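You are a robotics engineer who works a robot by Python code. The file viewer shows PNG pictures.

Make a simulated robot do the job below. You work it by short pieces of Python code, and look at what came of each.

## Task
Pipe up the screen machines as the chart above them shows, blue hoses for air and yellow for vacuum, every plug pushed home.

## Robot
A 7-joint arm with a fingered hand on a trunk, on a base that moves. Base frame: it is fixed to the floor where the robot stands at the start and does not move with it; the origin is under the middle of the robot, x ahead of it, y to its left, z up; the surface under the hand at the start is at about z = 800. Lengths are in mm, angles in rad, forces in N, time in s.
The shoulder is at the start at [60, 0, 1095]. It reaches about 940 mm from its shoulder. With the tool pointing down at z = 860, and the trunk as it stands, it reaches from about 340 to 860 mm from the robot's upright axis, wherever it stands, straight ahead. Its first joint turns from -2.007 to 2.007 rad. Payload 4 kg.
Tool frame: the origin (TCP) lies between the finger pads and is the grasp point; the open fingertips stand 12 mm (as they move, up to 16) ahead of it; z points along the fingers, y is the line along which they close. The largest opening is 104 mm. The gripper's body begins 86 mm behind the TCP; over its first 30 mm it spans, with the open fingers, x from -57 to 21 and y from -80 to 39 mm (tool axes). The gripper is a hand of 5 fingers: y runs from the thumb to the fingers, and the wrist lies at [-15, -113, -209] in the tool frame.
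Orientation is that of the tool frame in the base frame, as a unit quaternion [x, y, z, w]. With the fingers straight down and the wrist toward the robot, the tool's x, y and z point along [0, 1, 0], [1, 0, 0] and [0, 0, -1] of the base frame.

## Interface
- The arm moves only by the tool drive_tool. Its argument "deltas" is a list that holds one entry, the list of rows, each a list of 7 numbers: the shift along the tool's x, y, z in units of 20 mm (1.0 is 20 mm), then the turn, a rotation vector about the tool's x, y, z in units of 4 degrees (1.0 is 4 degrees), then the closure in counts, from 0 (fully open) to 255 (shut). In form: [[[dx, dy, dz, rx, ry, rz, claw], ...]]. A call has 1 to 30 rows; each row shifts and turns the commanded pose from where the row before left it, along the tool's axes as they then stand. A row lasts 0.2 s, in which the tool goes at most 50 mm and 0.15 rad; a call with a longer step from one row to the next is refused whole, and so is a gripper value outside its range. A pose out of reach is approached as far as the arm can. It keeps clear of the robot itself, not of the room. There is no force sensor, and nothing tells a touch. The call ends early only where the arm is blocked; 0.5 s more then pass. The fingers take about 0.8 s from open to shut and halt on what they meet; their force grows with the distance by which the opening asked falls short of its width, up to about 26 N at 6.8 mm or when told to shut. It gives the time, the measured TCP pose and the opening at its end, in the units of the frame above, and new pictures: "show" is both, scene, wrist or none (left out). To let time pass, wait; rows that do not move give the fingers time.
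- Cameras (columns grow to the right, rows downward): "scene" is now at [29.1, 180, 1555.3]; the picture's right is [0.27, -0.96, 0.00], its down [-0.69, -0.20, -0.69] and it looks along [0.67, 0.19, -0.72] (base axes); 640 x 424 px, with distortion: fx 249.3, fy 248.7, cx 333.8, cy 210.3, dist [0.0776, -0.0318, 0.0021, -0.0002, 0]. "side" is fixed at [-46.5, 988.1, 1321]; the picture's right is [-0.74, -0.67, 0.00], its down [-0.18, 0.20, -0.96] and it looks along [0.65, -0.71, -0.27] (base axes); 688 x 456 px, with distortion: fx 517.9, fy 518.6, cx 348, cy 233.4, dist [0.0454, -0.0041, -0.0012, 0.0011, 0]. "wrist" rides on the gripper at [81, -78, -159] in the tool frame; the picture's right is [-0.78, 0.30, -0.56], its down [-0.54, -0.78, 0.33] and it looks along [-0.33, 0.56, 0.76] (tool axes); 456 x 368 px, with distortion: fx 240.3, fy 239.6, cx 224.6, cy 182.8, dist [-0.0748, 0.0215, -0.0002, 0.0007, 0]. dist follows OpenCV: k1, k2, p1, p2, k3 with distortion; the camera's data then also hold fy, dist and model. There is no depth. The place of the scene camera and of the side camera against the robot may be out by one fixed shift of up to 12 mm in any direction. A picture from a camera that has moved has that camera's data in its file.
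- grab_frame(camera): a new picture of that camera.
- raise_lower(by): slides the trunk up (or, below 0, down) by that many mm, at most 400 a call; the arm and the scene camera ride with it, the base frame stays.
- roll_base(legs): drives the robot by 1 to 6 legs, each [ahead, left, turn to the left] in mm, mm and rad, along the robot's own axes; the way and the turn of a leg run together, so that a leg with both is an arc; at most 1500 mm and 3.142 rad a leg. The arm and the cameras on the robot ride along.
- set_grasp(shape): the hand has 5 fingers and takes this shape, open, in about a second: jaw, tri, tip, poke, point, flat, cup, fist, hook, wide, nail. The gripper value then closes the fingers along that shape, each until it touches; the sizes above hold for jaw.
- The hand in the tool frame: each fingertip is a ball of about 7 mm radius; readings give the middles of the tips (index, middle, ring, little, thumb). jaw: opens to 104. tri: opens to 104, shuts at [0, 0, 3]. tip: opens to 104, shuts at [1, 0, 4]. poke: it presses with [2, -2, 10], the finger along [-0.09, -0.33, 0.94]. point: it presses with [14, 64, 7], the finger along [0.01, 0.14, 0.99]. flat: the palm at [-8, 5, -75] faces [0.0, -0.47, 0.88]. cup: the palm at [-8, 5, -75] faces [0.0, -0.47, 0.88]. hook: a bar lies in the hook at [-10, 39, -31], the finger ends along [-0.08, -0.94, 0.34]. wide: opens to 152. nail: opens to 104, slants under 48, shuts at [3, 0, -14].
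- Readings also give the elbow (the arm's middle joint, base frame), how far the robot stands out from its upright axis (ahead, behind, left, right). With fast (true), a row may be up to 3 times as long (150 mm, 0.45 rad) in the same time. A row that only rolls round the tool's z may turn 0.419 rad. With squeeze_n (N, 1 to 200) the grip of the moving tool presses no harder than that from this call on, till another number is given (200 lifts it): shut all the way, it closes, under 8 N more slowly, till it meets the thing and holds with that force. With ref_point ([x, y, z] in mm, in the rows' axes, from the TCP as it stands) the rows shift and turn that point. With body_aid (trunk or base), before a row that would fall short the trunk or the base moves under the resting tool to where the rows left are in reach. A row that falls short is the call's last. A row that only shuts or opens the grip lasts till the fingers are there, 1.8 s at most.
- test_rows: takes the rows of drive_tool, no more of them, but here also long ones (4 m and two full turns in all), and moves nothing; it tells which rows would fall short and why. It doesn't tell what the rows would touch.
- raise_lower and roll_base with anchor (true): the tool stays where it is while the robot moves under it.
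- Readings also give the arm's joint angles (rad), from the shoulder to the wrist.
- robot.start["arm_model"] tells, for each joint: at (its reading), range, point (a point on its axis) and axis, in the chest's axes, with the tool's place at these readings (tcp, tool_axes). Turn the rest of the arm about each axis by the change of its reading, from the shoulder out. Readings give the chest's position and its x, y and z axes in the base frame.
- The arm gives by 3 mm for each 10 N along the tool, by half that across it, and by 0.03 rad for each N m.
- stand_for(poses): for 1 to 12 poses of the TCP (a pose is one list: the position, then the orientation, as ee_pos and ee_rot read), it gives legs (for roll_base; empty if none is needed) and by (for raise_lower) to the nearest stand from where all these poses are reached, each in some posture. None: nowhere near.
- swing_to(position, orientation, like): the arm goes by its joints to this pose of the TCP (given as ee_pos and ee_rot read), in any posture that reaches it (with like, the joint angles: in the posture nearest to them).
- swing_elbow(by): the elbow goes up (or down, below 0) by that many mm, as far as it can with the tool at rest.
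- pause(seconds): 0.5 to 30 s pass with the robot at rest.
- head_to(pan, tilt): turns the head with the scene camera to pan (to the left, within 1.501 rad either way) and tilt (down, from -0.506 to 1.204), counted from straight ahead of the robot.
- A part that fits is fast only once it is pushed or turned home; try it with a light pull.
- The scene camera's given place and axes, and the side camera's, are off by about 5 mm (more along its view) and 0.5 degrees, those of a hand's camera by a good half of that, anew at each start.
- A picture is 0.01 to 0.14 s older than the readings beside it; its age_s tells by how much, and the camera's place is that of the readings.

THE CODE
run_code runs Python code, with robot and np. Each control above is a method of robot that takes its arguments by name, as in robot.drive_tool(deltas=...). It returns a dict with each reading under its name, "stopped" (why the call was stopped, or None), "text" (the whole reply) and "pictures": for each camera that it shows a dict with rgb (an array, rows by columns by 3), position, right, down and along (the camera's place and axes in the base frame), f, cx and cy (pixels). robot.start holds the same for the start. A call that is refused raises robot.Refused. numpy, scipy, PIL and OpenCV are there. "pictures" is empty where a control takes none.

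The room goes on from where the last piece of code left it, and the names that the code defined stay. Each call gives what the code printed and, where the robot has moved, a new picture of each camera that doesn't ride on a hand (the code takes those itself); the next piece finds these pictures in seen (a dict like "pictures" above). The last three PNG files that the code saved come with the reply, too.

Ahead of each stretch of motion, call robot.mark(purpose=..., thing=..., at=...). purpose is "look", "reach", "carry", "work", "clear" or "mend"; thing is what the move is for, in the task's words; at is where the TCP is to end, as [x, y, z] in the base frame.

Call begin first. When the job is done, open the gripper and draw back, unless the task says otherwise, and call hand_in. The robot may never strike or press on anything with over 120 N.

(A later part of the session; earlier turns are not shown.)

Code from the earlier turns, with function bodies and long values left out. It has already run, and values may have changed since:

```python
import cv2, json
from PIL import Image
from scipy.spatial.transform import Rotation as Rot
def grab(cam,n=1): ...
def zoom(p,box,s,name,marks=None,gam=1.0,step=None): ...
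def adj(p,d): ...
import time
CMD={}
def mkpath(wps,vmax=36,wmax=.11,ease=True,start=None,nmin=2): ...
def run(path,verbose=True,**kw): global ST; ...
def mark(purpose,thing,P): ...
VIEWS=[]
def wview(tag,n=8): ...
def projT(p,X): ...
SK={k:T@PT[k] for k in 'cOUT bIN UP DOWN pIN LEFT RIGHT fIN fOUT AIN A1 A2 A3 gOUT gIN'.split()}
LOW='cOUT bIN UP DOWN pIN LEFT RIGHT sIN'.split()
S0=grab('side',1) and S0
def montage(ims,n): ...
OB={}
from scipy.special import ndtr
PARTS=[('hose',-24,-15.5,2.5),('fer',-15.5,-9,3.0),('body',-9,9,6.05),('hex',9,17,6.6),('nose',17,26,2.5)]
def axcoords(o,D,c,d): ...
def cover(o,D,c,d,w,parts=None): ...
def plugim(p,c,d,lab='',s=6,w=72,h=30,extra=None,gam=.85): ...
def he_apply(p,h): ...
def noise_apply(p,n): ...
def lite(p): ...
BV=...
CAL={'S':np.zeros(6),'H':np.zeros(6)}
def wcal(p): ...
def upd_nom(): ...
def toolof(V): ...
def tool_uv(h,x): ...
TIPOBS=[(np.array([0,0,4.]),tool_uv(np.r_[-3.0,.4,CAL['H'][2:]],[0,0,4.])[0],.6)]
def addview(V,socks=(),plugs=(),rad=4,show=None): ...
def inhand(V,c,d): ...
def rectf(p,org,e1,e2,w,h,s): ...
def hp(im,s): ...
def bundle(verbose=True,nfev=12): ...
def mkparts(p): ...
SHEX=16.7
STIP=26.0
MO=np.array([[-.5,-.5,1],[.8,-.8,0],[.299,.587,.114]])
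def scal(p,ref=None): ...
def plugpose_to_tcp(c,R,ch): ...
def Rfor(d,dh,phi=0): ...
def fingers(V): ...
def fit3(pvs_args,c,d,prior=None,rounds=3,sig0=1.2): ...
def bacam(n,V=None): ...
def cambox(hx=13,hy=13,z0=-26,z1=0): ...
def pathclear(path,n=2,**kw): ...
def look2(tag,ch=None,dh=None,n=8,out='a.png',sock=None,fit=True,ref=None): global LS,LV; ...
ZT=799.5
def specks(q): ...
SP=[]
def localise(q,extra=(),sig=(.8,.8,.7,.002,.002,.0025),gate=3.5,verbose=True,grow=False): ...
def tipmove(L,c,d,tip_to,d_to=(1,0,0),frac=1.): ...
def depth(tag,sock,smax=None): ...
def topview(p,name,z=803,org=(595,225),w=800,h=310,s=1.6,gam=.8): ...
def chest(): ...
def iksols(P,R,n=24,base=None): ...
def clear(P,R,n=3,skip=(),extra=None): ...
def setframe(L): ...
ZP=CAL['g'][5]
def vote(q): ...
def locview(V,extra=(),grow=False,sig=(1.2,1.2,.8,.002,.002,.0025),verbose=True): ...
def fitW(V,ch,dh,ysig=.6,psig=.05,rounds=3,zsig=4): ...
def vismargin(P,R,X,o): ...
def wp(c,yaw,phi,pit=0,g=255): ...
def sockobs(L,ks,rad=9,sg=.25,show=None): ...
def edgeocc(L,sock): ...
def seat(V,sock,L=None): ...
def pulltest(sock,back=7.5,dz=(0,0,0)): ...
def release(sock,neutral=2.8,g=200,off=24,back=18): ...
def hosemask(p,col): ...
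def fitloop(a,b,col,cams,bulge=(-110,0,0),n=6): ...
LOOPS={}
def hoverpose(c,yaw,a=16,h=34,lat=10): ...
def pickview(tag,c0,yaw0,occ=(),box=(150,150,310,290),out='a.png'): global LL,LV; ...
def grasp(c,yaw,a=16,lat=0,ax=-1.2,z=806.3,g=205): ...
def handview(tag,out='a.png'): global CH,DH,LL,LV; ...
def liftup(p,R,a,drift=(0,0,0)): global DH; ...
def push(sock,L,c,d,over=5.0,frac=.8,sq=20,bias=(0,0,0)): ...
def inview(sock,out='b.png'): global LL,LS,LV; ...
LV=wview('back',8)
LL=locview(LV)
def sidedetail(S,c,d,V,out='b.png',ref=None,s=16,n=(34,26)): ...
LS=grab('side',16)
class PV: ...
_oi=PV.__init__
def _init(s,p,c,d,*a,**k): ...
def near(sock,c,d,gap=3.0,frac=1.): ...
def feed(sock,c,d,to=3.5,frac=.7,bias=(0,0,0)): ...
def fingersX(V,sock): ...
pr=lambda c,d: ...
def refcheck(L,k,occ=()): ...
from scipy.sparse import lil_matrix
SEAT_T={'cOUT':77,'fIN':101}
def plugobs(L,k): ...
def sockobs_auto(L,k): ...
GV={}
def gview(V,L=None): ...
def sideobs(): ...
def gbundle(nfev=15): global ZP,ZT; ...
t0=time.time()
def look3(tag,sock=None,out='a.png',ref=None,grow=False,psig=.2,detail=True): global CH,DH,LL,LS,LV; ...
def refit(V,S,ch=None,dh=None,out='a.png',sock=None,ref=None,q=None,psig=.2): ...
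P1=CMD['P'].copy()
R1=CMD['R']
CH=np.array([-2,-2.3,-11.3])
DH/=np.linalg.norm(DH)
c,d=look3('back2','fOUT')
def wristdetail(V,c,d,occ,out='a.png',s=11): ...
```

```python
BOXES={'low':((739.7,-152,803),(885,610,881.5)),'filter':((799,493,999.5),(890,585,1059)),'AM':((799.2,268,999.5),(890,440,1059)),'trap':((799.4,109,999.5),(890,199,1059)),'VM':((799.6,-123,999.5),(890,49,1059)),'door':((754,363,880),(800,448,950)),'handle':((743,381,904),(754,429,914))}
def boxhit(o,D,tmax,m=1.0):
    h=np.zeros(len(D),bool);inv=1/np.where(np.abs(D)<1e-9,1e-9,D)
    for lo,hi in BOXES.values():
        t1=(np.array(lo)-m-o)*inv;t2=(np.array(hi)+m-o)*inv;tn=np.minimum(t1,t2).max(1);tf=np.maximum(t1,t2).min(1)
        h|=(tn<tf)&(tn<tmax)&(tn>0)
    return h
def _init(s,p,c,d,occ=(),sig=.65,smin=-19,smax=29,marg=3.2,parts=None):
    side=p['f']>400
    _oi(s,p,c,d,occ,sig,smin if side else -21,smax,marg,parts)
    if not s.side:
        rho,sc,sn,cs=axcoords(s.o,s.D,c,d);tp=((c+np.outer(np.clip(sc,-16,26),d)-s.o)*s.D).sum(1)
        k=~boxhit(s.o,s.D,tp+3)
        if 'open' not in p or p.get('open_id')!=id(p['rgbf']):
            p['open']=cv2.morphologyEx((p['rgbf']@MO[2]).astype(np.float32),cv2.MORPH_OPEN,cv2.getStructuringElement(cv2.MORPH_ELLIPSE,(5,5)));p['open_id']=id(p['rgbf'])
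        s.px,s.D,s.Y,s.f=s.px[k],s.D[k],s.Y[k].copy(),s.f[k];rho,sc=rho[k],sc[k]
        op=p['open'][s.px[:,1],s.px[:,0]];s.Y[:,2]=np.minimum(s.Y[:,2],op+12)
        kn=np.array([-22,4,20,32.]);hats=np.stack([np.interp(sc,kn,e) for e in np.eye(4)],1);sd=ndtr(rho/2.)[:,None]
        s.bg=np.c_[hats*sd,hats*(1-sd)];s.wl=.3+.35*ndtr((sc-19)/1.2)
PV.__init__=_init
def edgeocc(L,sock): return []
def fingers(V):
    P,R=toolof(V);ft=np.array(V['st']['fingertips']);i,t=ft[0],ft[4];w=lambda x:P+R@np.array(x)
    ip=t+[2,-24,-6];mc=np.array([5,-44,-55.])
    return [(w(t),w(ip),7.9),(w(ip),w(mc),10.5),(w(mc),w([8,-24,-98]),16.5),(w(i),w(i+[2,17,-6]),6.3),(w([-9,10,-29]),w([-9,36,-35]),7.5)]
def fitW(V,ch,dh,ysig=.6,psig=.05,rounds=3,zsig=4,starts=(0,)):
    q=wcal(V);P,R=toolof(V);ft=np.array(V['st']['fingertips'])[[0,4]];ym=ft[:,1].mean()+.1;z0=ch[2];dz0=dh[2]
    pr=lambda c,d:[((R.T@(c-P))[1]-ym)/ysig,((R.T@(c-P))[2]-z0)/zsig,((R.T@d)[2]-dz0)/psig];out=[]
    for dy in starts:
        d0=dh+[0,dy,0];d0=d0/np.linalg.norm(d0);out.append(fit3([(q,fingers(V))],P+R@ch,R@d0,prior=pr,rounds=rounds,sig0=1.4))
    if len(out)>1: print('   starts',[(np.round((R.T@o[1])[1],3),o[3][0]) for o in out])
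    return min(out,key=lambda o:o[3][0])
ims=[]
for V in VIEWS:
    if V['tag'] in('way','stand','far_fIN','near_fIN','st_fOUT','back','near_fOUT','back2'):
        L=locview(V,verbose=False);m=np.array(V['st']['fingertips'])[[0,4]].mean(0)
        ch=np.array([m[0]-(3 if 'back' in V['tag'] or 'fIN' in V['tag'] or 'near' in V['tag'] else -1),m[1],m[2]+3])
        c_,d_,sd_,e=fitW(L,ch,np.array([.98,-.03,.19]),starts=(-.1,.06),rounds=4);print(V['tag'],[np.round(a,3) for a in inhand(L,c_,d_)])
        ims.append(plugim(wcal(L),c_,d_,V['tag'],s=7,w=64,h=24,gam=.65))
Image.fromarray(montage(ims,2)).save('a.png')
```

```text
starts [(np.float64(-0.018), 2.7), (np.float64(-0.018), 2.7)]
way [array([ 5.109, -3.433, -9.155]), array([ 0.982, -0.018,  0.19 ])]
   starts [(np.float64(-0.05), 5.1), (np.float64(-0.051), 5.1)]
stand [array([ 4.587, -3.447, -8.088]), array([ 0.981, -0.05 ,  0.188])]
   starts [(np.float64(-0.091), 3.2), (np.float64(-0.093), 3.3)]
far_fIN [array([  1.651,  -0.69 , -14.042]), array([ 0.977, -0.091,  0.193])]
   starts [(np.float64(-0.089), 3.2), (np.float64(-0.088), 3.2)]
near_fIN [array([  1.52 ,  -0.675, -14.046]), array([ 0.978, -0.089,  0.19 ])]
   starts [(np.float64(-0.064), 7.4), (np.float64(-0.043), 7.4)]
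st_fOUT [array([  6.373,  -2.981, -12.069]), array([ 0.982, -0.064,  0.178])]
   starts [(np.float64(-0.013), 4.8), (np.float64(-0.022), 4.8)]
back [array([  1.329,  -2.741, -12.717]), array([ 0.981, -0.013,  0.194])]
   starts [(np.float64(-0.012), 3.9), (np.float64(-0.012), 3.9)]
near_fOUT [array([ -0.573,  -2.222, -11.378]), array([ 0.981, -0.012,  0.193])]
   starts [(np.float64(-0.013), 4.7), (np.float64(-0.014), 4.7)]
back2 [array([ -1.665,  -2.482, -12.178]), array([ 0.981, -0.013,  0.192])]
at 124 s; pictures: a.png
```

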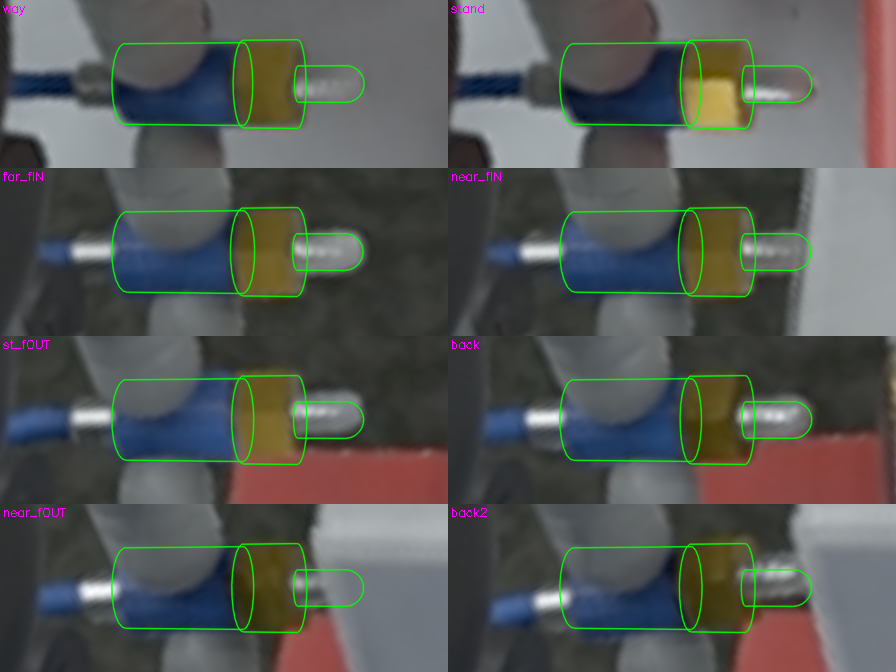

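```python
MW=np.array([[0,1,-1.],[1,-1,0],[.299,.587,.114]])
_ores=PV.res
def _init(s,p,c,d,occ=(),sig=.65,smin=-19,smax=29,marg=3.2,parts=None):
    side=p['f']>400
    _oi(s,p,c,d,occ,sig,smin if side else -20,smax,marg if side else marg+.8,parts)
    if not s.side:
        rho,sc,sn,cs=axcoords(s.o,s.D,c,d);tp=((c+np.outer(np.clip(sc,-16,26),d)-s.o)*s.D).sum(1)
        k=~boxhit(s.o,s.D,tp+3)
        if p.get('open_id')!=id(p['rgbf']):
            p['open']=cv2.morphologyEx((p['rgbf']@MO[2]).astype(np.float32),cv2.MORPH_OPEN,cv2.getStructuringElement(cv2.MORPH_ELLIPSE,(5,5)));p['open_id']=id(p['rgbf'])
        s.px,s.D,s.f=s.px[k],s.D[k],s.f[k];rho,sc=rho[k],sc[k];s.Y=p['rgbf'][s.px[:,1],s.px[:,0]]@MW.T
        s.Y[:,2]=np.minimum(s.Y[:,2],p['open'][s.px[:,1],s.px[:,0]]+15)
        sd=ndtr(rho/2.)[:,None];fr=ndtr((sc-6)/3)[:,None]
        s.bg1=np.c_[fr*sd,fr*(1-sd),1-fr]
        kn=np.array([-22,4,19,32.]);hats=np.stack([np.interp(sc,kn,e) for e in np.eye(4)],1);s.bg=np.c_[hats*sd,hats*(1-sd)]
        s.wl=.12+.45*ndtr((sc-18.5)/1.)
def _res(s,c,d,model=False):
    if s.side: return _ores(s,c,d,model)
    parts=s.parts or PARTS;out=[];mod=[]
    for ch,sg,wt,bg in ((0,np.hypot(s.sig,1.0),1,s.bg1),(2,s.sig,s.wl,s.bg)):
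        cov,left,rho,sc=cover(s.o,s.D,c,d,sg*s.mm,parts);B=[left[:,None]*bg];wt=wt*np.ones(len(left))
        for (nm,s0,s1,r),a in zip(parts,cov):
            t=np.clip(rho/r,-1,1)
            if nm in('body','hex'): B.append(np.c_[a,a*t,a*t*t] if ch==2 else np.c_[a,a*t])
            elif nm in('nose','fer'):
                if ch==2: B.append(np.c_[a,a*t*t])
            else: B.append(a[:,None])
        B=np.hstack(B)*wt[:,None];y=s.Y[:,ch]*wt
        co=np.linalg.solve(B.T@B+.005*np.eye(B.shape[1]),B.T@y);out.append(y-B@co)
    return np.concatenate(out)
PV.__init__=_init;PV.res=_res
def testfits():
    ims=[]
    for V in VIEWS:
        if V['tag'] in('way','stand','far_fIN','near_fIN','st_fOUT','back','near_fOUT','back2'):
            L=locview(V,verbose=False);m=np.array(V['st']['fingertips'])[[0,4]].mean(0)
            ch=np.array([m[0]-(3 if 'back' in V['tag'] or 'fIN' in V['tag'] or 'near' in V['tag'] else -1),m[1],m[2]+3])
            c_,d_,sd_,e=fitW(L,ch,np.array([.98,-.03,.19]),starts=(-.12,.06),rounds=4);print(V['tag'],[np.round(a,3) for a in inhand(L,c_,d_)])
            ims.append(plugim(wcal(L),c_,d_,V['tag'],s=7,w=64,h=24,gam=.65))
    Image.fromarray(montage(ims,2)).save('a.png')
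testfits()
```

```text
starts [(np.float64(-0.013), 2.3), (np.float64(-0.013), 2.3)]
way [array([ 5.275, -3.56 , -9.542]), array([ 0.983, -0.013,  0.185])]
   starts [(np.float64(-0.05), 4.7), (np.float64(-0.05), 4.8)]
stand [array([ 4.715, -3.792, -8.378]), array([ 0.982, -0.05 ,  0.182])]
   starts [(np.float64(-0.099), 3.0), (np.float64(-0.101), 3.1)]
far_fIN [array([  1.82 ,  -0.729, -14.253]), array([ 0.977, -0.099,  0.189])]
   starts [(np.float64(-0.094), 3.0), (np.float64(-0.094), 3.0)]
near_fIN [array([  1.586,  -0.61 , -14.104]), array([ 0.977, -0.094,  0.192])]
   starts [(np.float64(-0.101), 4.1), (np.float64(-0.101), 4.1)]
st_fOUT [array([  5.843,  -2.92 , -10.972]), array([ 0.976, -0.101,  0.191])]
   starts [(np.float64(-0.033), 3.2), (np.float64(-0.04), 3.2)]
back [array([  1.097,  -2.769, -12.469]), array([ 0.98 , -0.033,  0.199])]
   starts [(np.float64(-0.024), 2.0), (np.float64(-0.024), 2.0)]
near_fOUT [array([ -0.454,  -2.137, -11.524]), array([ 0.982, -0.024,  0.19 ])]
   starts [(np.float64(-0.114), 2.8), (np.float64(-0.114), 2.8)]
back2 [array([ -1.143,  -2.388, -12.479]), array([ 0.975, -0.114,  0.19 ])]
at 124 s; pictures: a.png
```

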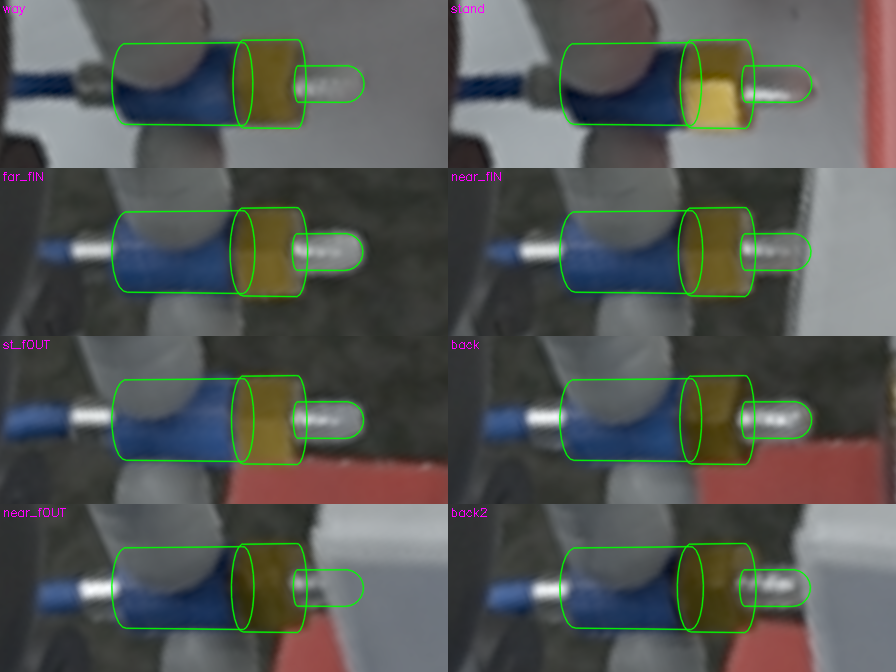

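```python
def fingers(V):
    P,R=toolof(V);ft=np.array(V['st']['fingertips']);i,t=ft[0],ft[4];w=lambda x:P+R@np.array(x)
    ip=t+[2,-24,-6];mc=np.array([5,-44,-55.])
    return [(w(t),w(ip),7.7),(w(ip),w(mc),10.5),(w(mc),w([8,-24,-98]),14.),(w(i),w(i+[2,17,-6]),6.0)]
CH=np.array([-1.5,-2.4,-11.5]);DH=np.array([.975,-.12,.17]);DH/=np.linalg.norm(DH)
c,d=refit(LL,LS,sock='fOUT');sidedetail(LS,c,d,LL,out='b.png',s=13,n=(36,24));CH,DH=inhand(LL,c,d)
V=[v for v in VIEWS if v['tag']=='near_fOUT'][0];L=locview(V,verbose=False)
refit(L,V['S'],np.array([-.5,-2.2,-11.3]),np.array([.98,-.07,.18]),out='c.png',sock='fOUT');
```

```text
wrist inhand [ -0.5  -2.3 -13.2] [ 0.973 -0.154  0.173] tip [-6.1  0.1  4.6] yaw,pit [4.4 6.7]
both inhand [ -1.5  -1.3 -11.3] [ 0.975 -0.166  0.148] tip [-6.8  1.1  3.3] yaw,pit [3.4 8. ]
sd [0.12 0.13 0.17 0.01 0.01] [2.8, 2.9] tips apart 20.6 mid [  1.5  -2.6 -14. ]
wrist inhand [ -0.2  -2.  -11.8] [ 0.982 -0.066  0.18 ] tip [-3.7  2.1  1.2] yaw,pit [3.3 2. ]
both inhand [ -0.3  -1.8 -11.5] [ 0.985 -0.075  0.158] tip [-3.8  1.9  1.4] yaw,pit [2.5 3.1]
sd [0.09 0.12 0.14 0.01 0.01] [2.4, 2.7] tips apart 19.8 mid [  2.3  -2.3 -14.7]
at 124 s; pictures: a.png, b.png, c.png
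```

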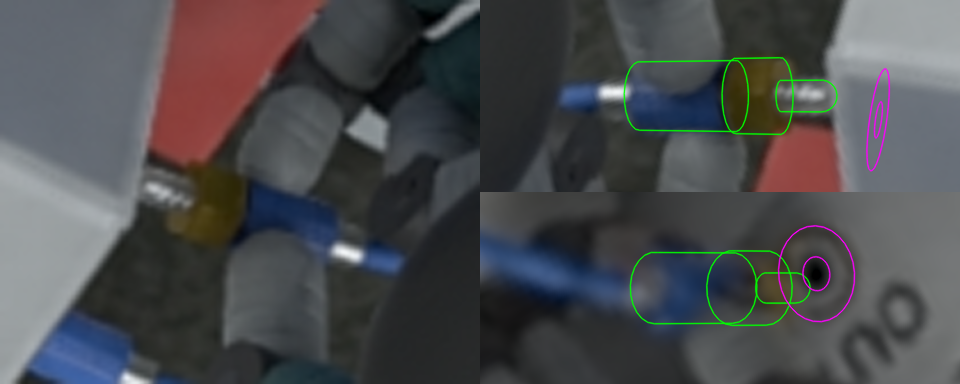

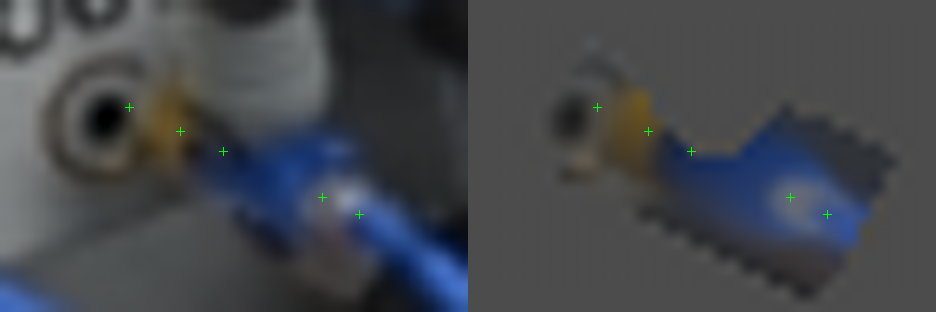

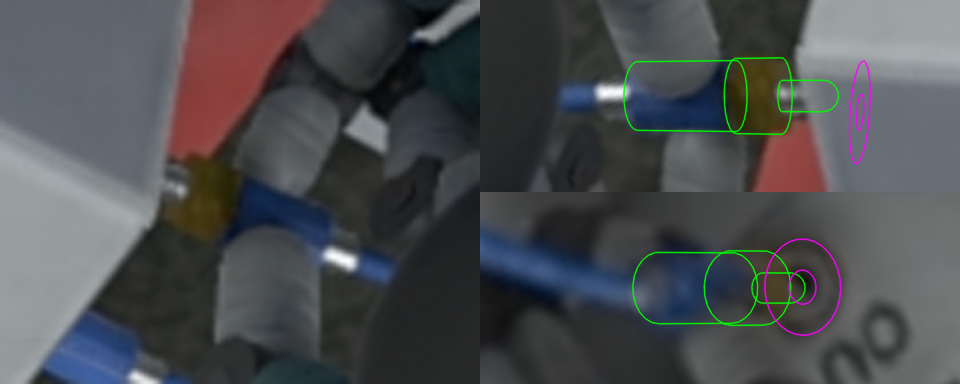

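```python
def near(sock,c,d,gap=3.0,frac=1.,bias=(0,0,0)):
    P1,R1=tipmove(LL,c,d,SK[sock]-[gap,0,0]+bias,frac=frac);dist=P1[0]-CMD['P'][0]
    path=mkpath([(P1-[max(dist,0)*.45,0,0],R1,255),(P1,R1,255)],vmax=7,wmax=.07)
    print(pathclear(path,extra=LOOPS));run(path)
mark('work','blue plug into air filter OUT',SK['fOUT']-[17,-12,6])
near('fOUT',c,d,3.0,.75,np.array([0,-.4,-.8]))
c,d=look3('near2_fOUT','fOUT')
```

```text
[(11.6, 'thIP', 'filter', 3), (13.5, 'thIP', 'filter', 2)]
t 125.5 P [ 773.7  524.9 1007.1] err [ 1.2 -0.5  2.6] roterr [ 0.14 -0.06  0.06] gap 4.1 idx [4.0, 7.3, -12.9] th [-1.1, -12.0, -16.3] q [-0.49  1.22 -0.97  1.13  1.38  1.38  1.25] elb [ 440.  530. 1324.]
loc near2_fOUT specks 4 matched 3 shift [ 0.04 -0.01  0.02] [-0.  0. -0.] rms px 0.12
   offset [ 0.21 -1.27  0.01]
wrist inhand [ -1.   -1.8 -12.1] [ 0.974 -0.177  0.142] tip [-1.9 -1.9  0.7] yaw,pit [0.9 2.7]
both inhand [ -1.2  -1.5 -11.4] [ 0.976 -0.187  0.112] tip [-2.1 -2.   0.7] yaw,pit [-0.4  4. ]
sd [0.15 0.15 0.17 0.01 0.01] [2.3, 3.1] tips apart 20.2 mid [  1.4  -2.4 -14.6]
at 126 s; pictures: scene, side, a.png, b.png
```

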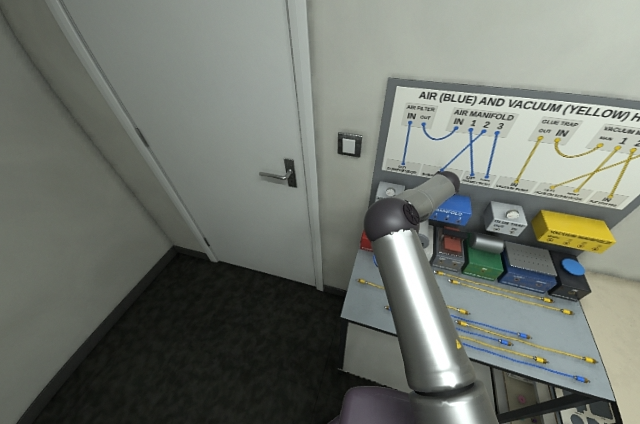

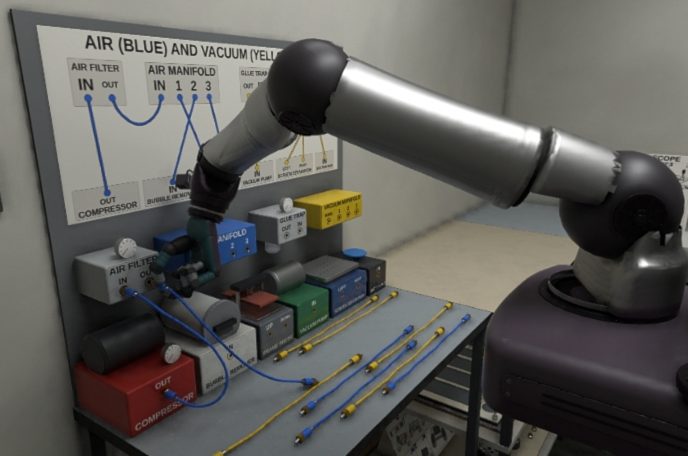

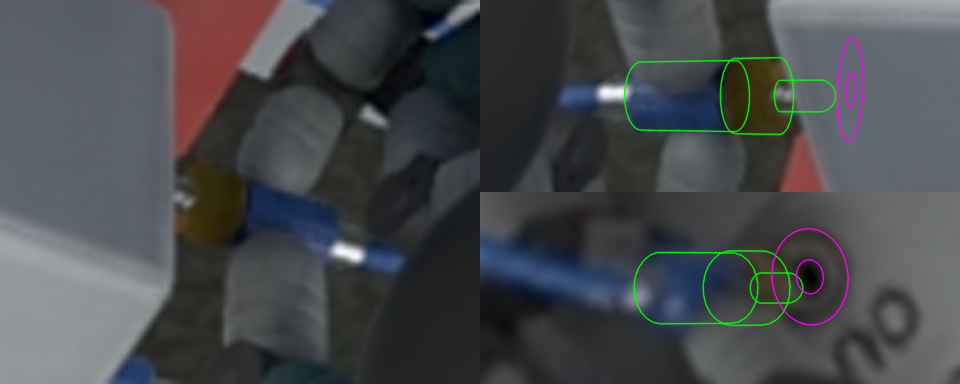

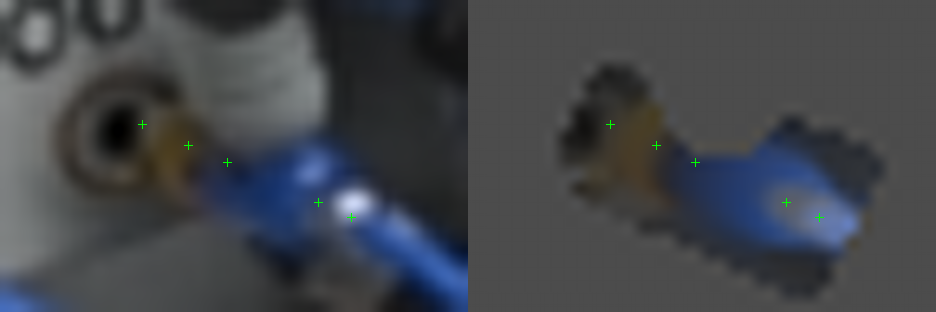

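```python
P1=CMD['P']+[0,1.1,-.7];R1=CMD['R']
run([(P1,R1,255)]+[(P1+[t,0,0],R1,255) for t in(1,2,3.2,4.4,5.6)])
c,d=look3('feed2_fOUT','fOUT')
```

```text
t 127.0 P [ 777.3  525.5 1004.8] err [-0.8 -1.   1. ] roterr [ 0.27 -0.18  0.  ] gap 4.1 idx [4.0, 7.3, -12.9] th [-0.8, -12.9, -15.1] q [-0.48  1.23 -0.96  1.11  1.38  1.38  1.26] elb [ 437.  527. 1322.]
loc feed2_fOUT specks 3 matched 2 shift [-0.05  0.07 -0.01] [0.   0.   0.01] rms px 0.04
   offset [ 0.73  0.01 -0.02]
wrist inhand [ -0.7  -2.5 -13.2] [ 0.962 -0.248  0.113] tip [ 2.2 -0.1  2.8] yaw,pit [1.5 7.1]
both inhand [ -1.5  -1.7 -12. ] [ 0.962 -0.227  0.148] tip [1.5 1.4 0.6] yaw,pit [2.7 5.1]
sd [0.19 0.19 0.2  0.02 0.02] [3.1, 3.4] tips apart 20.9 mid [  1.6  -2.8 -14. ]
at 127 s; pictures: scene, side, a.png, b.png
```

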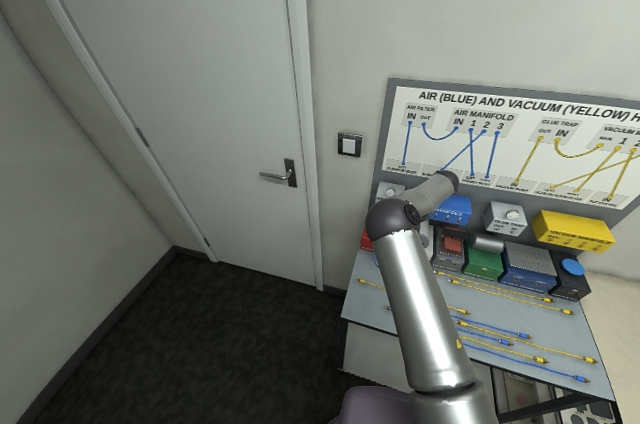

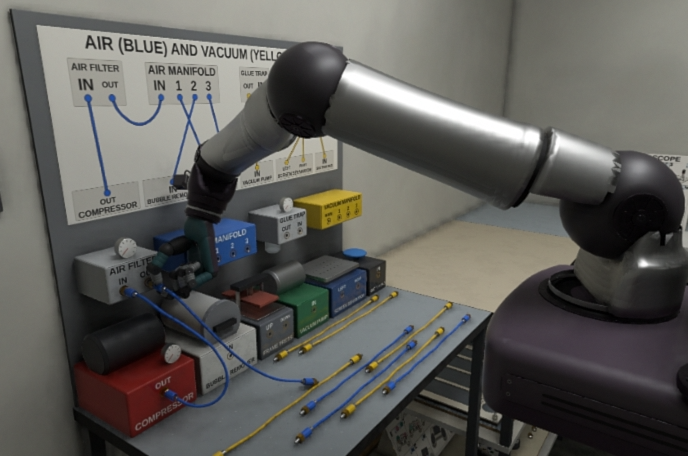

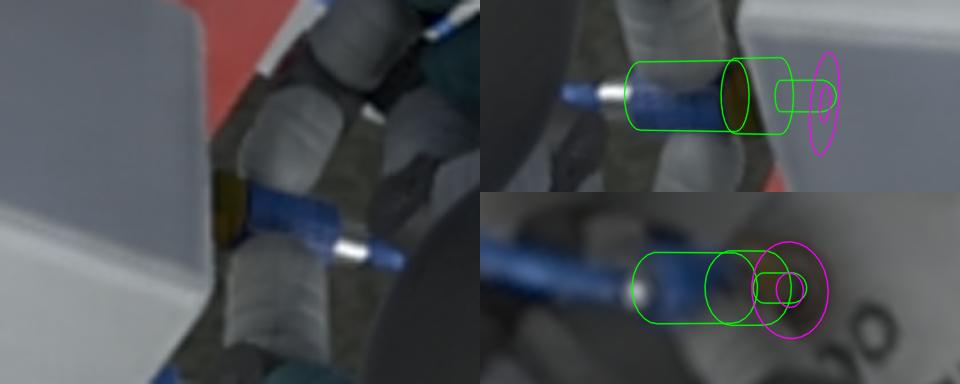

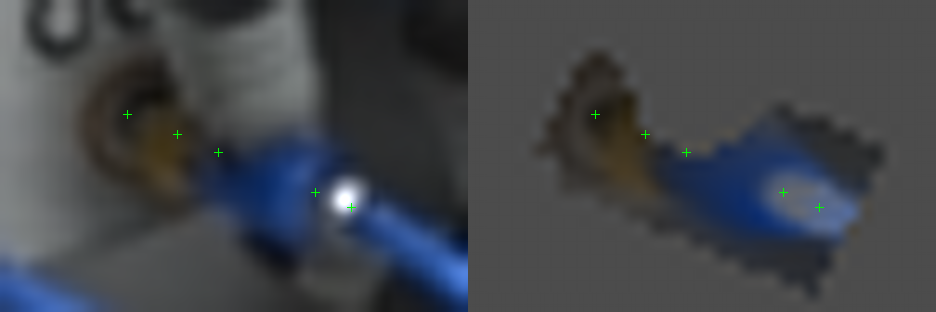

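```python
P1=CMD['P'].copy();R1=CMD['R']
run([(P1+[t,.1*t,.2*t],R1,255) for t in(1.3,2.6,3.9,5.2)])
c,d=look3('feed3_fOUT','fOUT',detail=False)
```

```text
t 128.1 P [ 782.   525.9 1005.6] err [-1.3 -1.2  0.7] roterr [ 0.05  0.02 -0.04] gap 4.1 idx [4.0, 7.3, -12.9] th [-2.0, -11.1, -16.6] q [-0.47  1.23 -0.96  1.09  1.38  1.39  1.28] elb [ 439.  526. 1320.]
loc feed3_fOUT specks 3 matched 2 shift [-0.01  0.   -0.  ] [-0. -0. -0.] rms px 0.04
   offset [-0.83  0.24 -0.01]
wrist inhand [ -2.1  -1.7 -13.3] [ 0.972 -0.182  0.149] tip [ 3.5 -0.1  0.6] yaw,pit [1.3 2.7]
both inhand [ -2.7  -1.  -12.4] [ 0.972 -0.163  0.167] tip [ 3.   0.6 -1. ] yaw,pit [1.7 1.2]
sd [0.17 0.19 0.17 0.01 0.01] [2.9, 3.3] tips apart 19.7 mid [  1.   -1.9 -14.8]
at 128 s; pictures: scene, side, a.png
```

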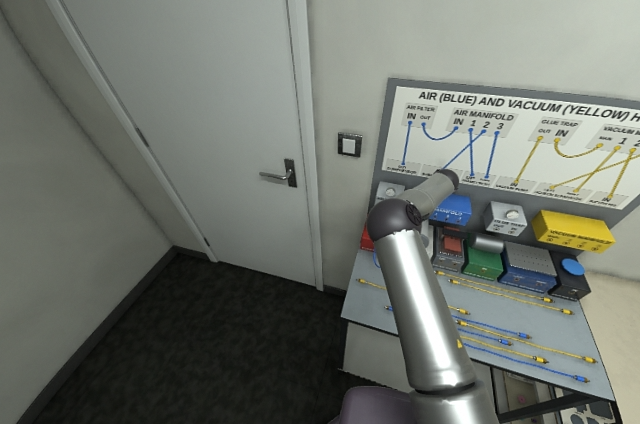

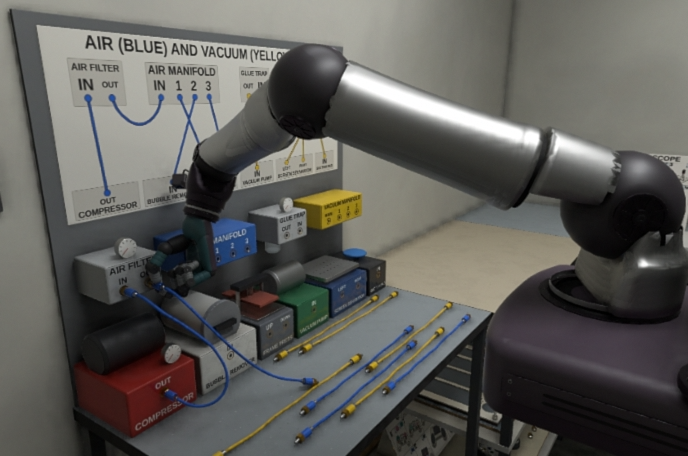

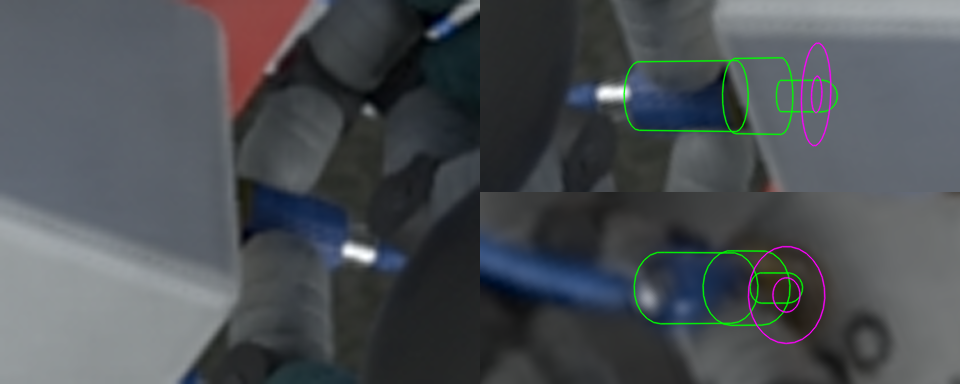

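```python
P1=CMD['P'].copy();R1=CMD['R']
run([(P1+[t,0,0],R1,255) for t in(1,3,5,7,9,10.5)],squeeze_n=19)
def seat(V,sock,L=None):
    L=L or locview(V,verbose=False);q=wcal(L);s=SK[sock]
    pr=lambda c,d:[(c[1]-s[1])/1.5,(c[2]-s[2])/1.0,d[1]/.06,d[2]/.04];out=[]
    for du in(.5,3.5):
        out.append(fit3([(q,fingers(L))],s-[SHEX+du,0,0],np.array([1.,0,0]),prior=pr,rounds=3,sig0=1.2))
    c,d,sd_,e=min(out,key=lambda o:o[3][0])
    return round(c[0]-s[0]+SHEX,2),L,c,d
a=inview('fOUT')
```

```text
t 129.9 P [ 786.   526.7 1004. ] err [-7.8 -0.4 -0.9] roterr [ 0.25  0.3  -0.12] gap 3.2 idx [4.0, 7.3, -12.9] th [-4.9, -11.0, -17.1] q [-0.45  1.25 -0.96  1.04  1.37  1.4   1.3 ] elb [ 443.  518. 1314.]
seat -2.32 off [-2.8 -1. ] d [0.99 0.11 0.04] inhand [ -4.3  -1.  -15.7]
at 130 s; pictures: scene, side, b.png
```

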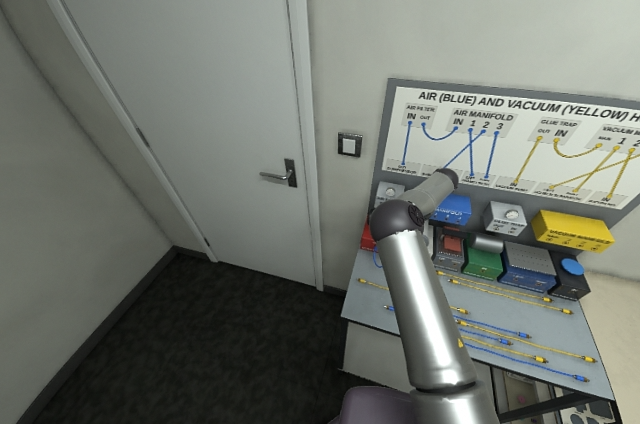

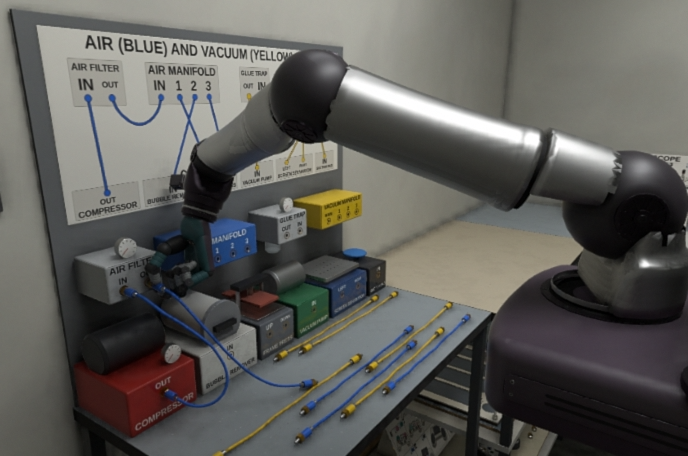

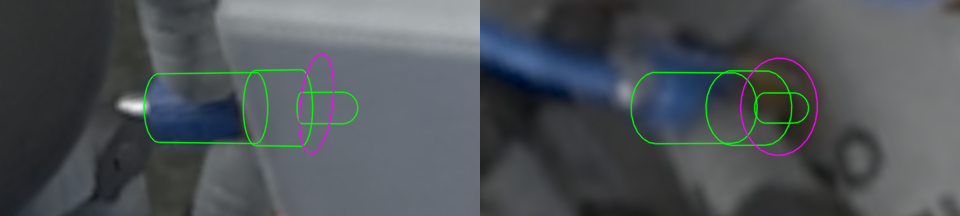

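```python
P,R=toolof(LL);print(np.round(P,1),np.round(R.T@[1,0,0],3));print(clear(P,R,8,extra=LOOPS))
CH=np.array([-5,-1.5,-13.]);DH=np.array([.96,-.22,.16]);DH/=np.linalg.norm(DH)
LS=grab('side',10);c,d=refit(LL,LS,sock='fOUT')
zoom(LV,(150,120,330,300),4,'c.png',gam=.7);zoom(LS,(125,195,235,310),7,'b.png',gam=.65)
```

```text
[ 786.5  525.9 1005.6] [ 0.979 -0.136  0.15 ]
[(-2.7, 'thIP', 'filter'), (1.5, 'thMid', 'filter'), (3.3, 'thTip', 'filter'), (3.7, 'thMCP', 'filter'), (5.2, 'iTip', 'filter'), (6.5, 'thIP', 'g1'), (6.6, 'iMCP', 'AM'), (6.9, 'iDIP', 'filter')]
wrist inhand [ -4.2  -1.5 -15.7] [ 0.906 -0.394  0.157] tip [6.1 1.  5.4] yaw,pit [ 8.2 13.1]
both inhand [ -5.5  -0.6 -13.9] [ 0.898 -0.41   0.162] tip [4.9 2.8 4.1] yaw,pit [ 9.  13.8]
sd [0.23 0.22 0.21 0.03 0.02] [2.7, 3.2] tips apart 20.8 mid [ -0.5  -1.8 -15. ]
at 130 s; pictures: a.png, c.png, b.png
```

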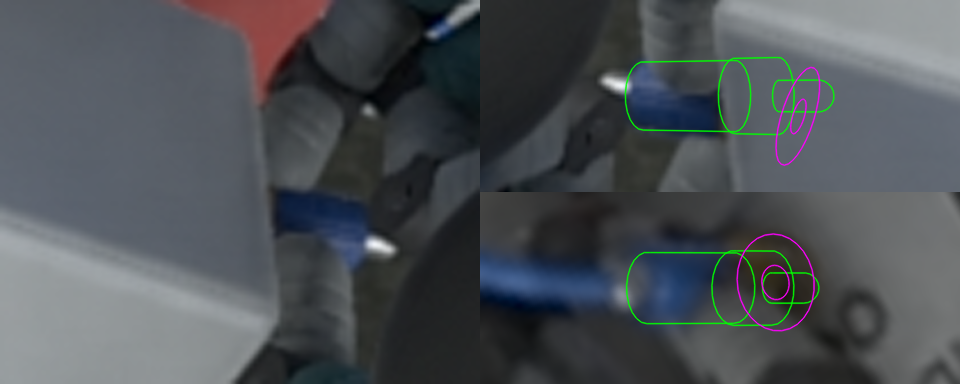

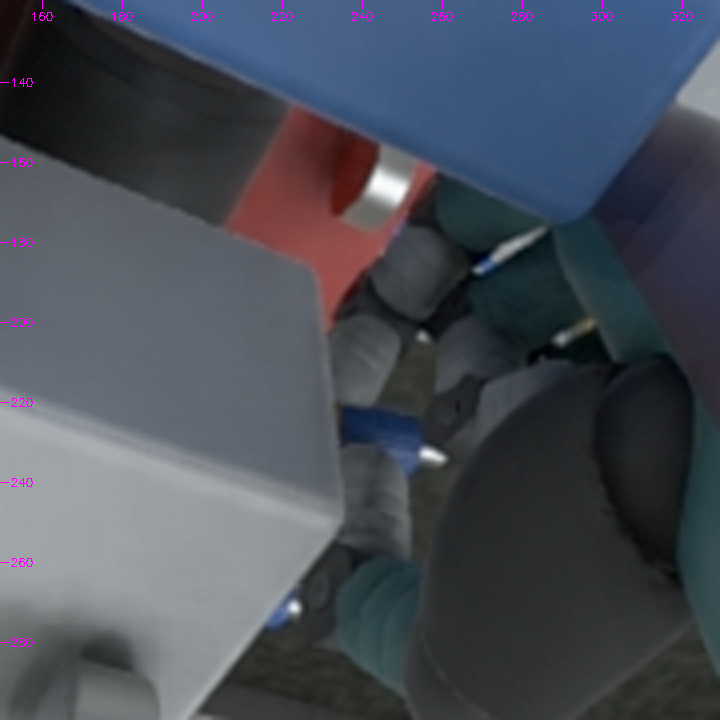

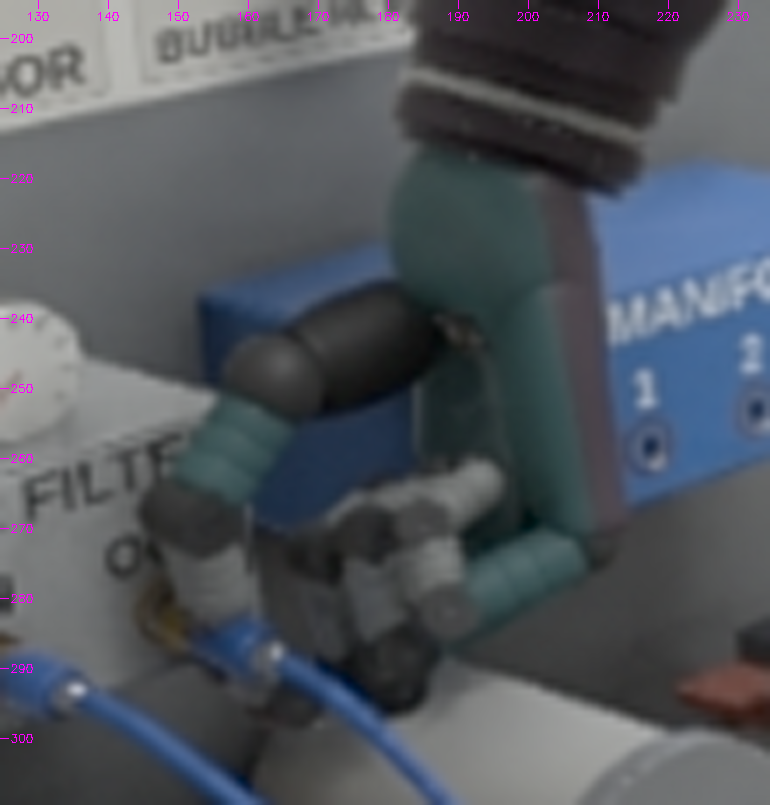

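```python
mark('mend','blue plug into air filter OUT',SK['fOUT']-[17,-12,6])
P1=CMD['P'].copy();R1=CMD['R']
run([(P1+[-t,.08*t,.15*t],R1,255) for t in(3,6,8.5)]+[(P1+[-8.5,.7,1.3],R1,255)],squeeze_n=8)
CH=np.array([-3,-1.8,-12.5]);DH=np.array([.97,-.18,.15]);DH/=np.linalg.norm(DH)
c,d=look3('unload','fOUT')
```

```text
t 130.9 P [ 785.6  526.3 1008.8] err [ 0.3 -1.5  2.6] roterr [ 0.27 -0.18  0.  ] gap 2.8 idx [4.2, 7.7, -11.8] th [-2.3, -11.5, -15.1] q [-0.47  1.24 -0.98  1.07  1.4   1.4   1.28] elb [ 447.  525. 1317.]
loc unload specks 3 matched 1 shift [ 0.04  0.22 -0.02] [ 0.01 -0.   -0.02] rms px 0.03
   offset [ 0.24  0.27 -0.03]
wrist inhand [ -5.4  -1.8 -12. ] [ 0.974 -0.167  0.15 ] tip [5.1 2.4 0.7] yaw,pit [1.  1.9]
both inhand [ -5.2  -1.8 -12.4] [ 0.983 -0.123  0.133] tip [5.2 0.9 0.1] yaw,pit [-1.2  0.1]
sd [0.17 0.17 0.16 0.02 0.01] [2.6, 2.8] tips apart 20.5 mid [  1.   -1.9 -13.4]
at 131 s; pictures: scene, side, a.png, b.png
```

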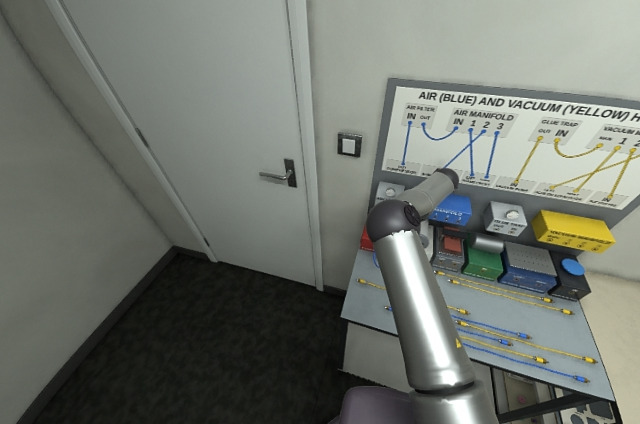

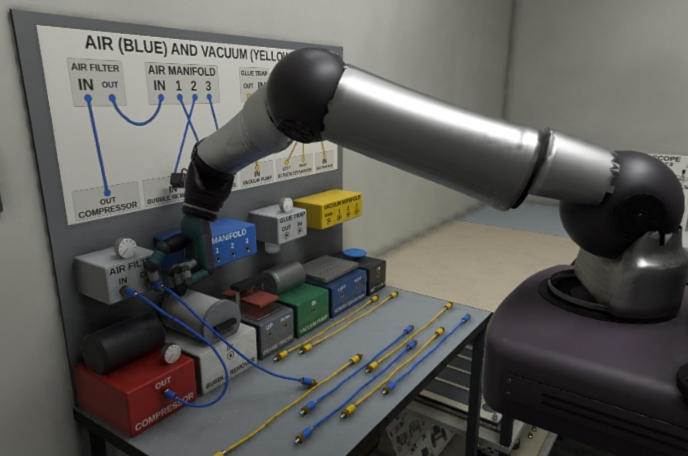

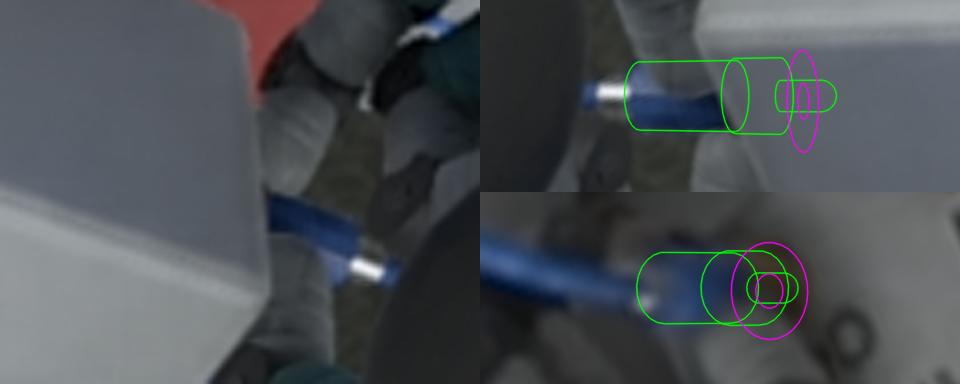

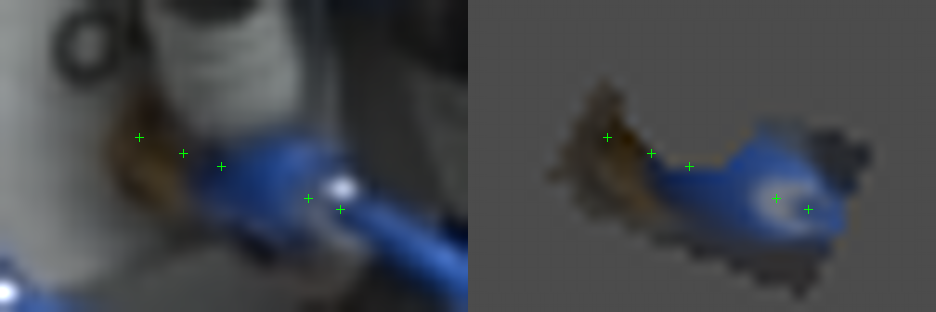

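```python
setframe(LL)
cS=SK['fOUT']+[5.2-STIP,0,0]
DH=np.array([np.cos(np.radians(16)),.02,np.sin(np.radians(16))]);DH/=np.linalg.norm(DH);CH=np.array([5.3,-1.2,-10.8])
Pn,Rn,_=wp(cS,0,62);print(Pn-CMD['P'],np.degrees(Rot.from_matrix(Rn@CMD['R'].T).as_rotvec()))
P0_,R0_=CMD['P'].copy(),CMD['R']
run([(P0_,R0_,212)],verbose=False)
CMD['g']=212
run(mkpath([(Pn,Rn,212)],vmax=4,wmax=.06))
c,d=look3('regrip','fOUT',detail=False)
```

```text
[-8.83279888 -0.54500906  0.95674066] [ -0.94258649 -10.96597566  -2.28896828]
t 134.2 P [ 776.2  526.2 1008.8] err [ 0.  -0.1  0.3] roterr [-0.07  0.03 -0.02] gap 18.5 idx [3.5, 16.9, -13.1] th [2.2, -17.2, -15.5] q [-0.58  1.16 -0.98  1.32  1.5   1.18  1.09] elb [ 413.  549. 1344.]
loc regrip specks 11 matched 8 shift [-0.25  0.03 -0.21] [ 0.01 -0.01  0.02] rms px 0.12
   offset [-0.1  -1.49 -0.28]
wrist inhand [ 3.7 -0.2 -8.6] [0.959 0.065 0.275] tip [ 4.9  1.1 -0.4] yaw,pit [-1.2 -2.2]
both inhand [ 3.7 -0.1 -8.3] [0.967 0.053 0.251] tip [ 5.   0.9 -0.1] yaw,pit [-2.1 -0.9]
sd [0.05 0.09 0.12 0.01 0.01] [2.5, 3.0] tips apart 34.2 mid [  2.8  -0.2 -14.3]
at 134 s; pictures: scene, side, a.png
```

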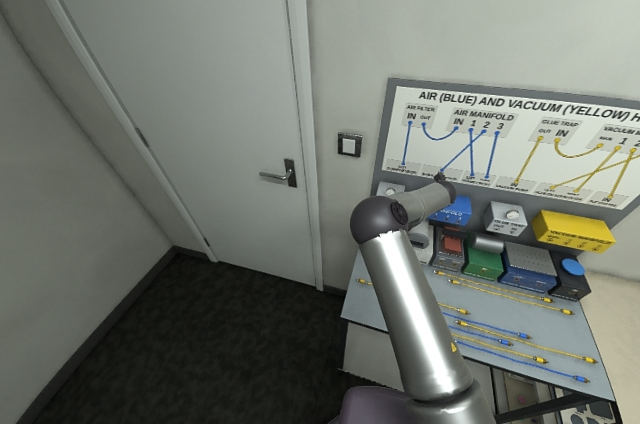

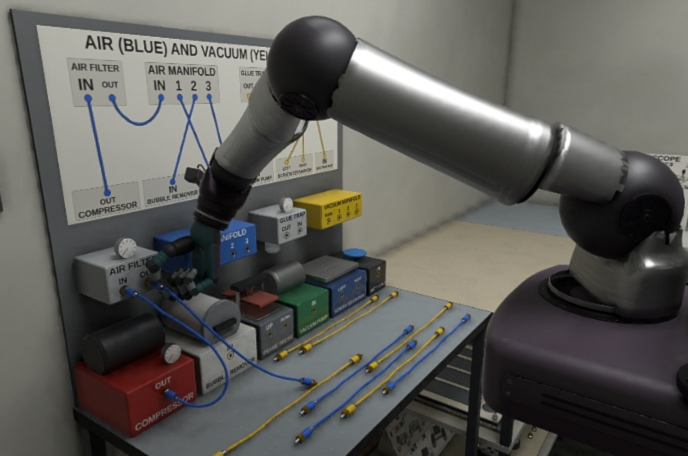

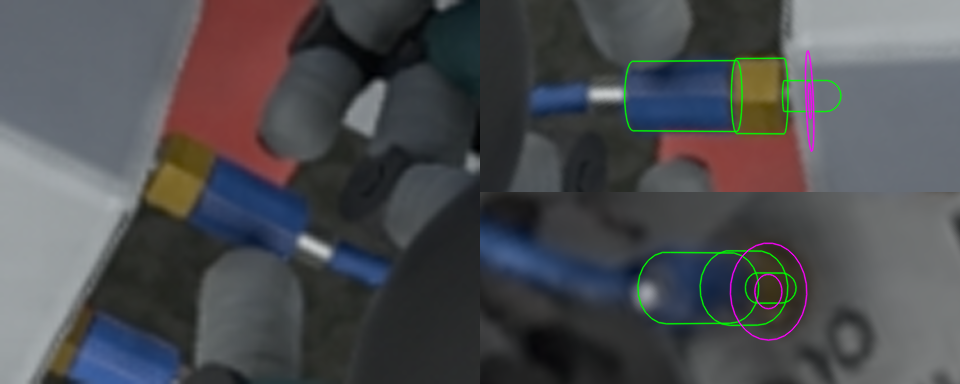

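```python
P,R=toolof(LL);dv=R@(CH-np.array([4.6,-1.0,-12.]));print(dv)
P1=CMD['P']+dv;R1=CMD['R']
mark('work','blue plug into air filter OUT',SK['fOUT']-[17,-12,6])
run([(P1,R1,212),(P1,R1,212),(P1,R1,255)],squeeze_n=15)
run([(P1+[t,.04*t,.08*t],R1,255) for t in(2,4,6,8,10)])
a=inview('fOUT')
```

```text
[ 0.14344878  2.89938059 -2.58775893]
t 136.1 P [ 776.   527.7 1007.6] err [-0.4 -1.5  1.7] roterr [-0.05  0.08 -0.12] gap 6.8 idx [4.6, 8.7, -13.7] th [3.2, -12.6, -16.2] q [-0.58  1.17 -0.97  1.32  1.5   1.17  1.09] elb [ 418.  552. 1340.]
t 137.7 P [ 783.6  528.7 1008.1] err [-2.8 -0.9  1.4] roterr [-0.02  0.24 -0.16] gap 6.5 idx [3.8, 8.5, -13.8] th [1.0, -12.9, -15.9] q [-0.57  1.18 -0.97  1.28  1.49  1.18  1.12] elb [ 417.  550. 1339.]
seat -0.05 off [ 0.1 -0.1] d [1.   0.05 0.02] inhand [  3.4  -1.6 -14.6]
at 138 s; pictures: scene, side, b.png
```

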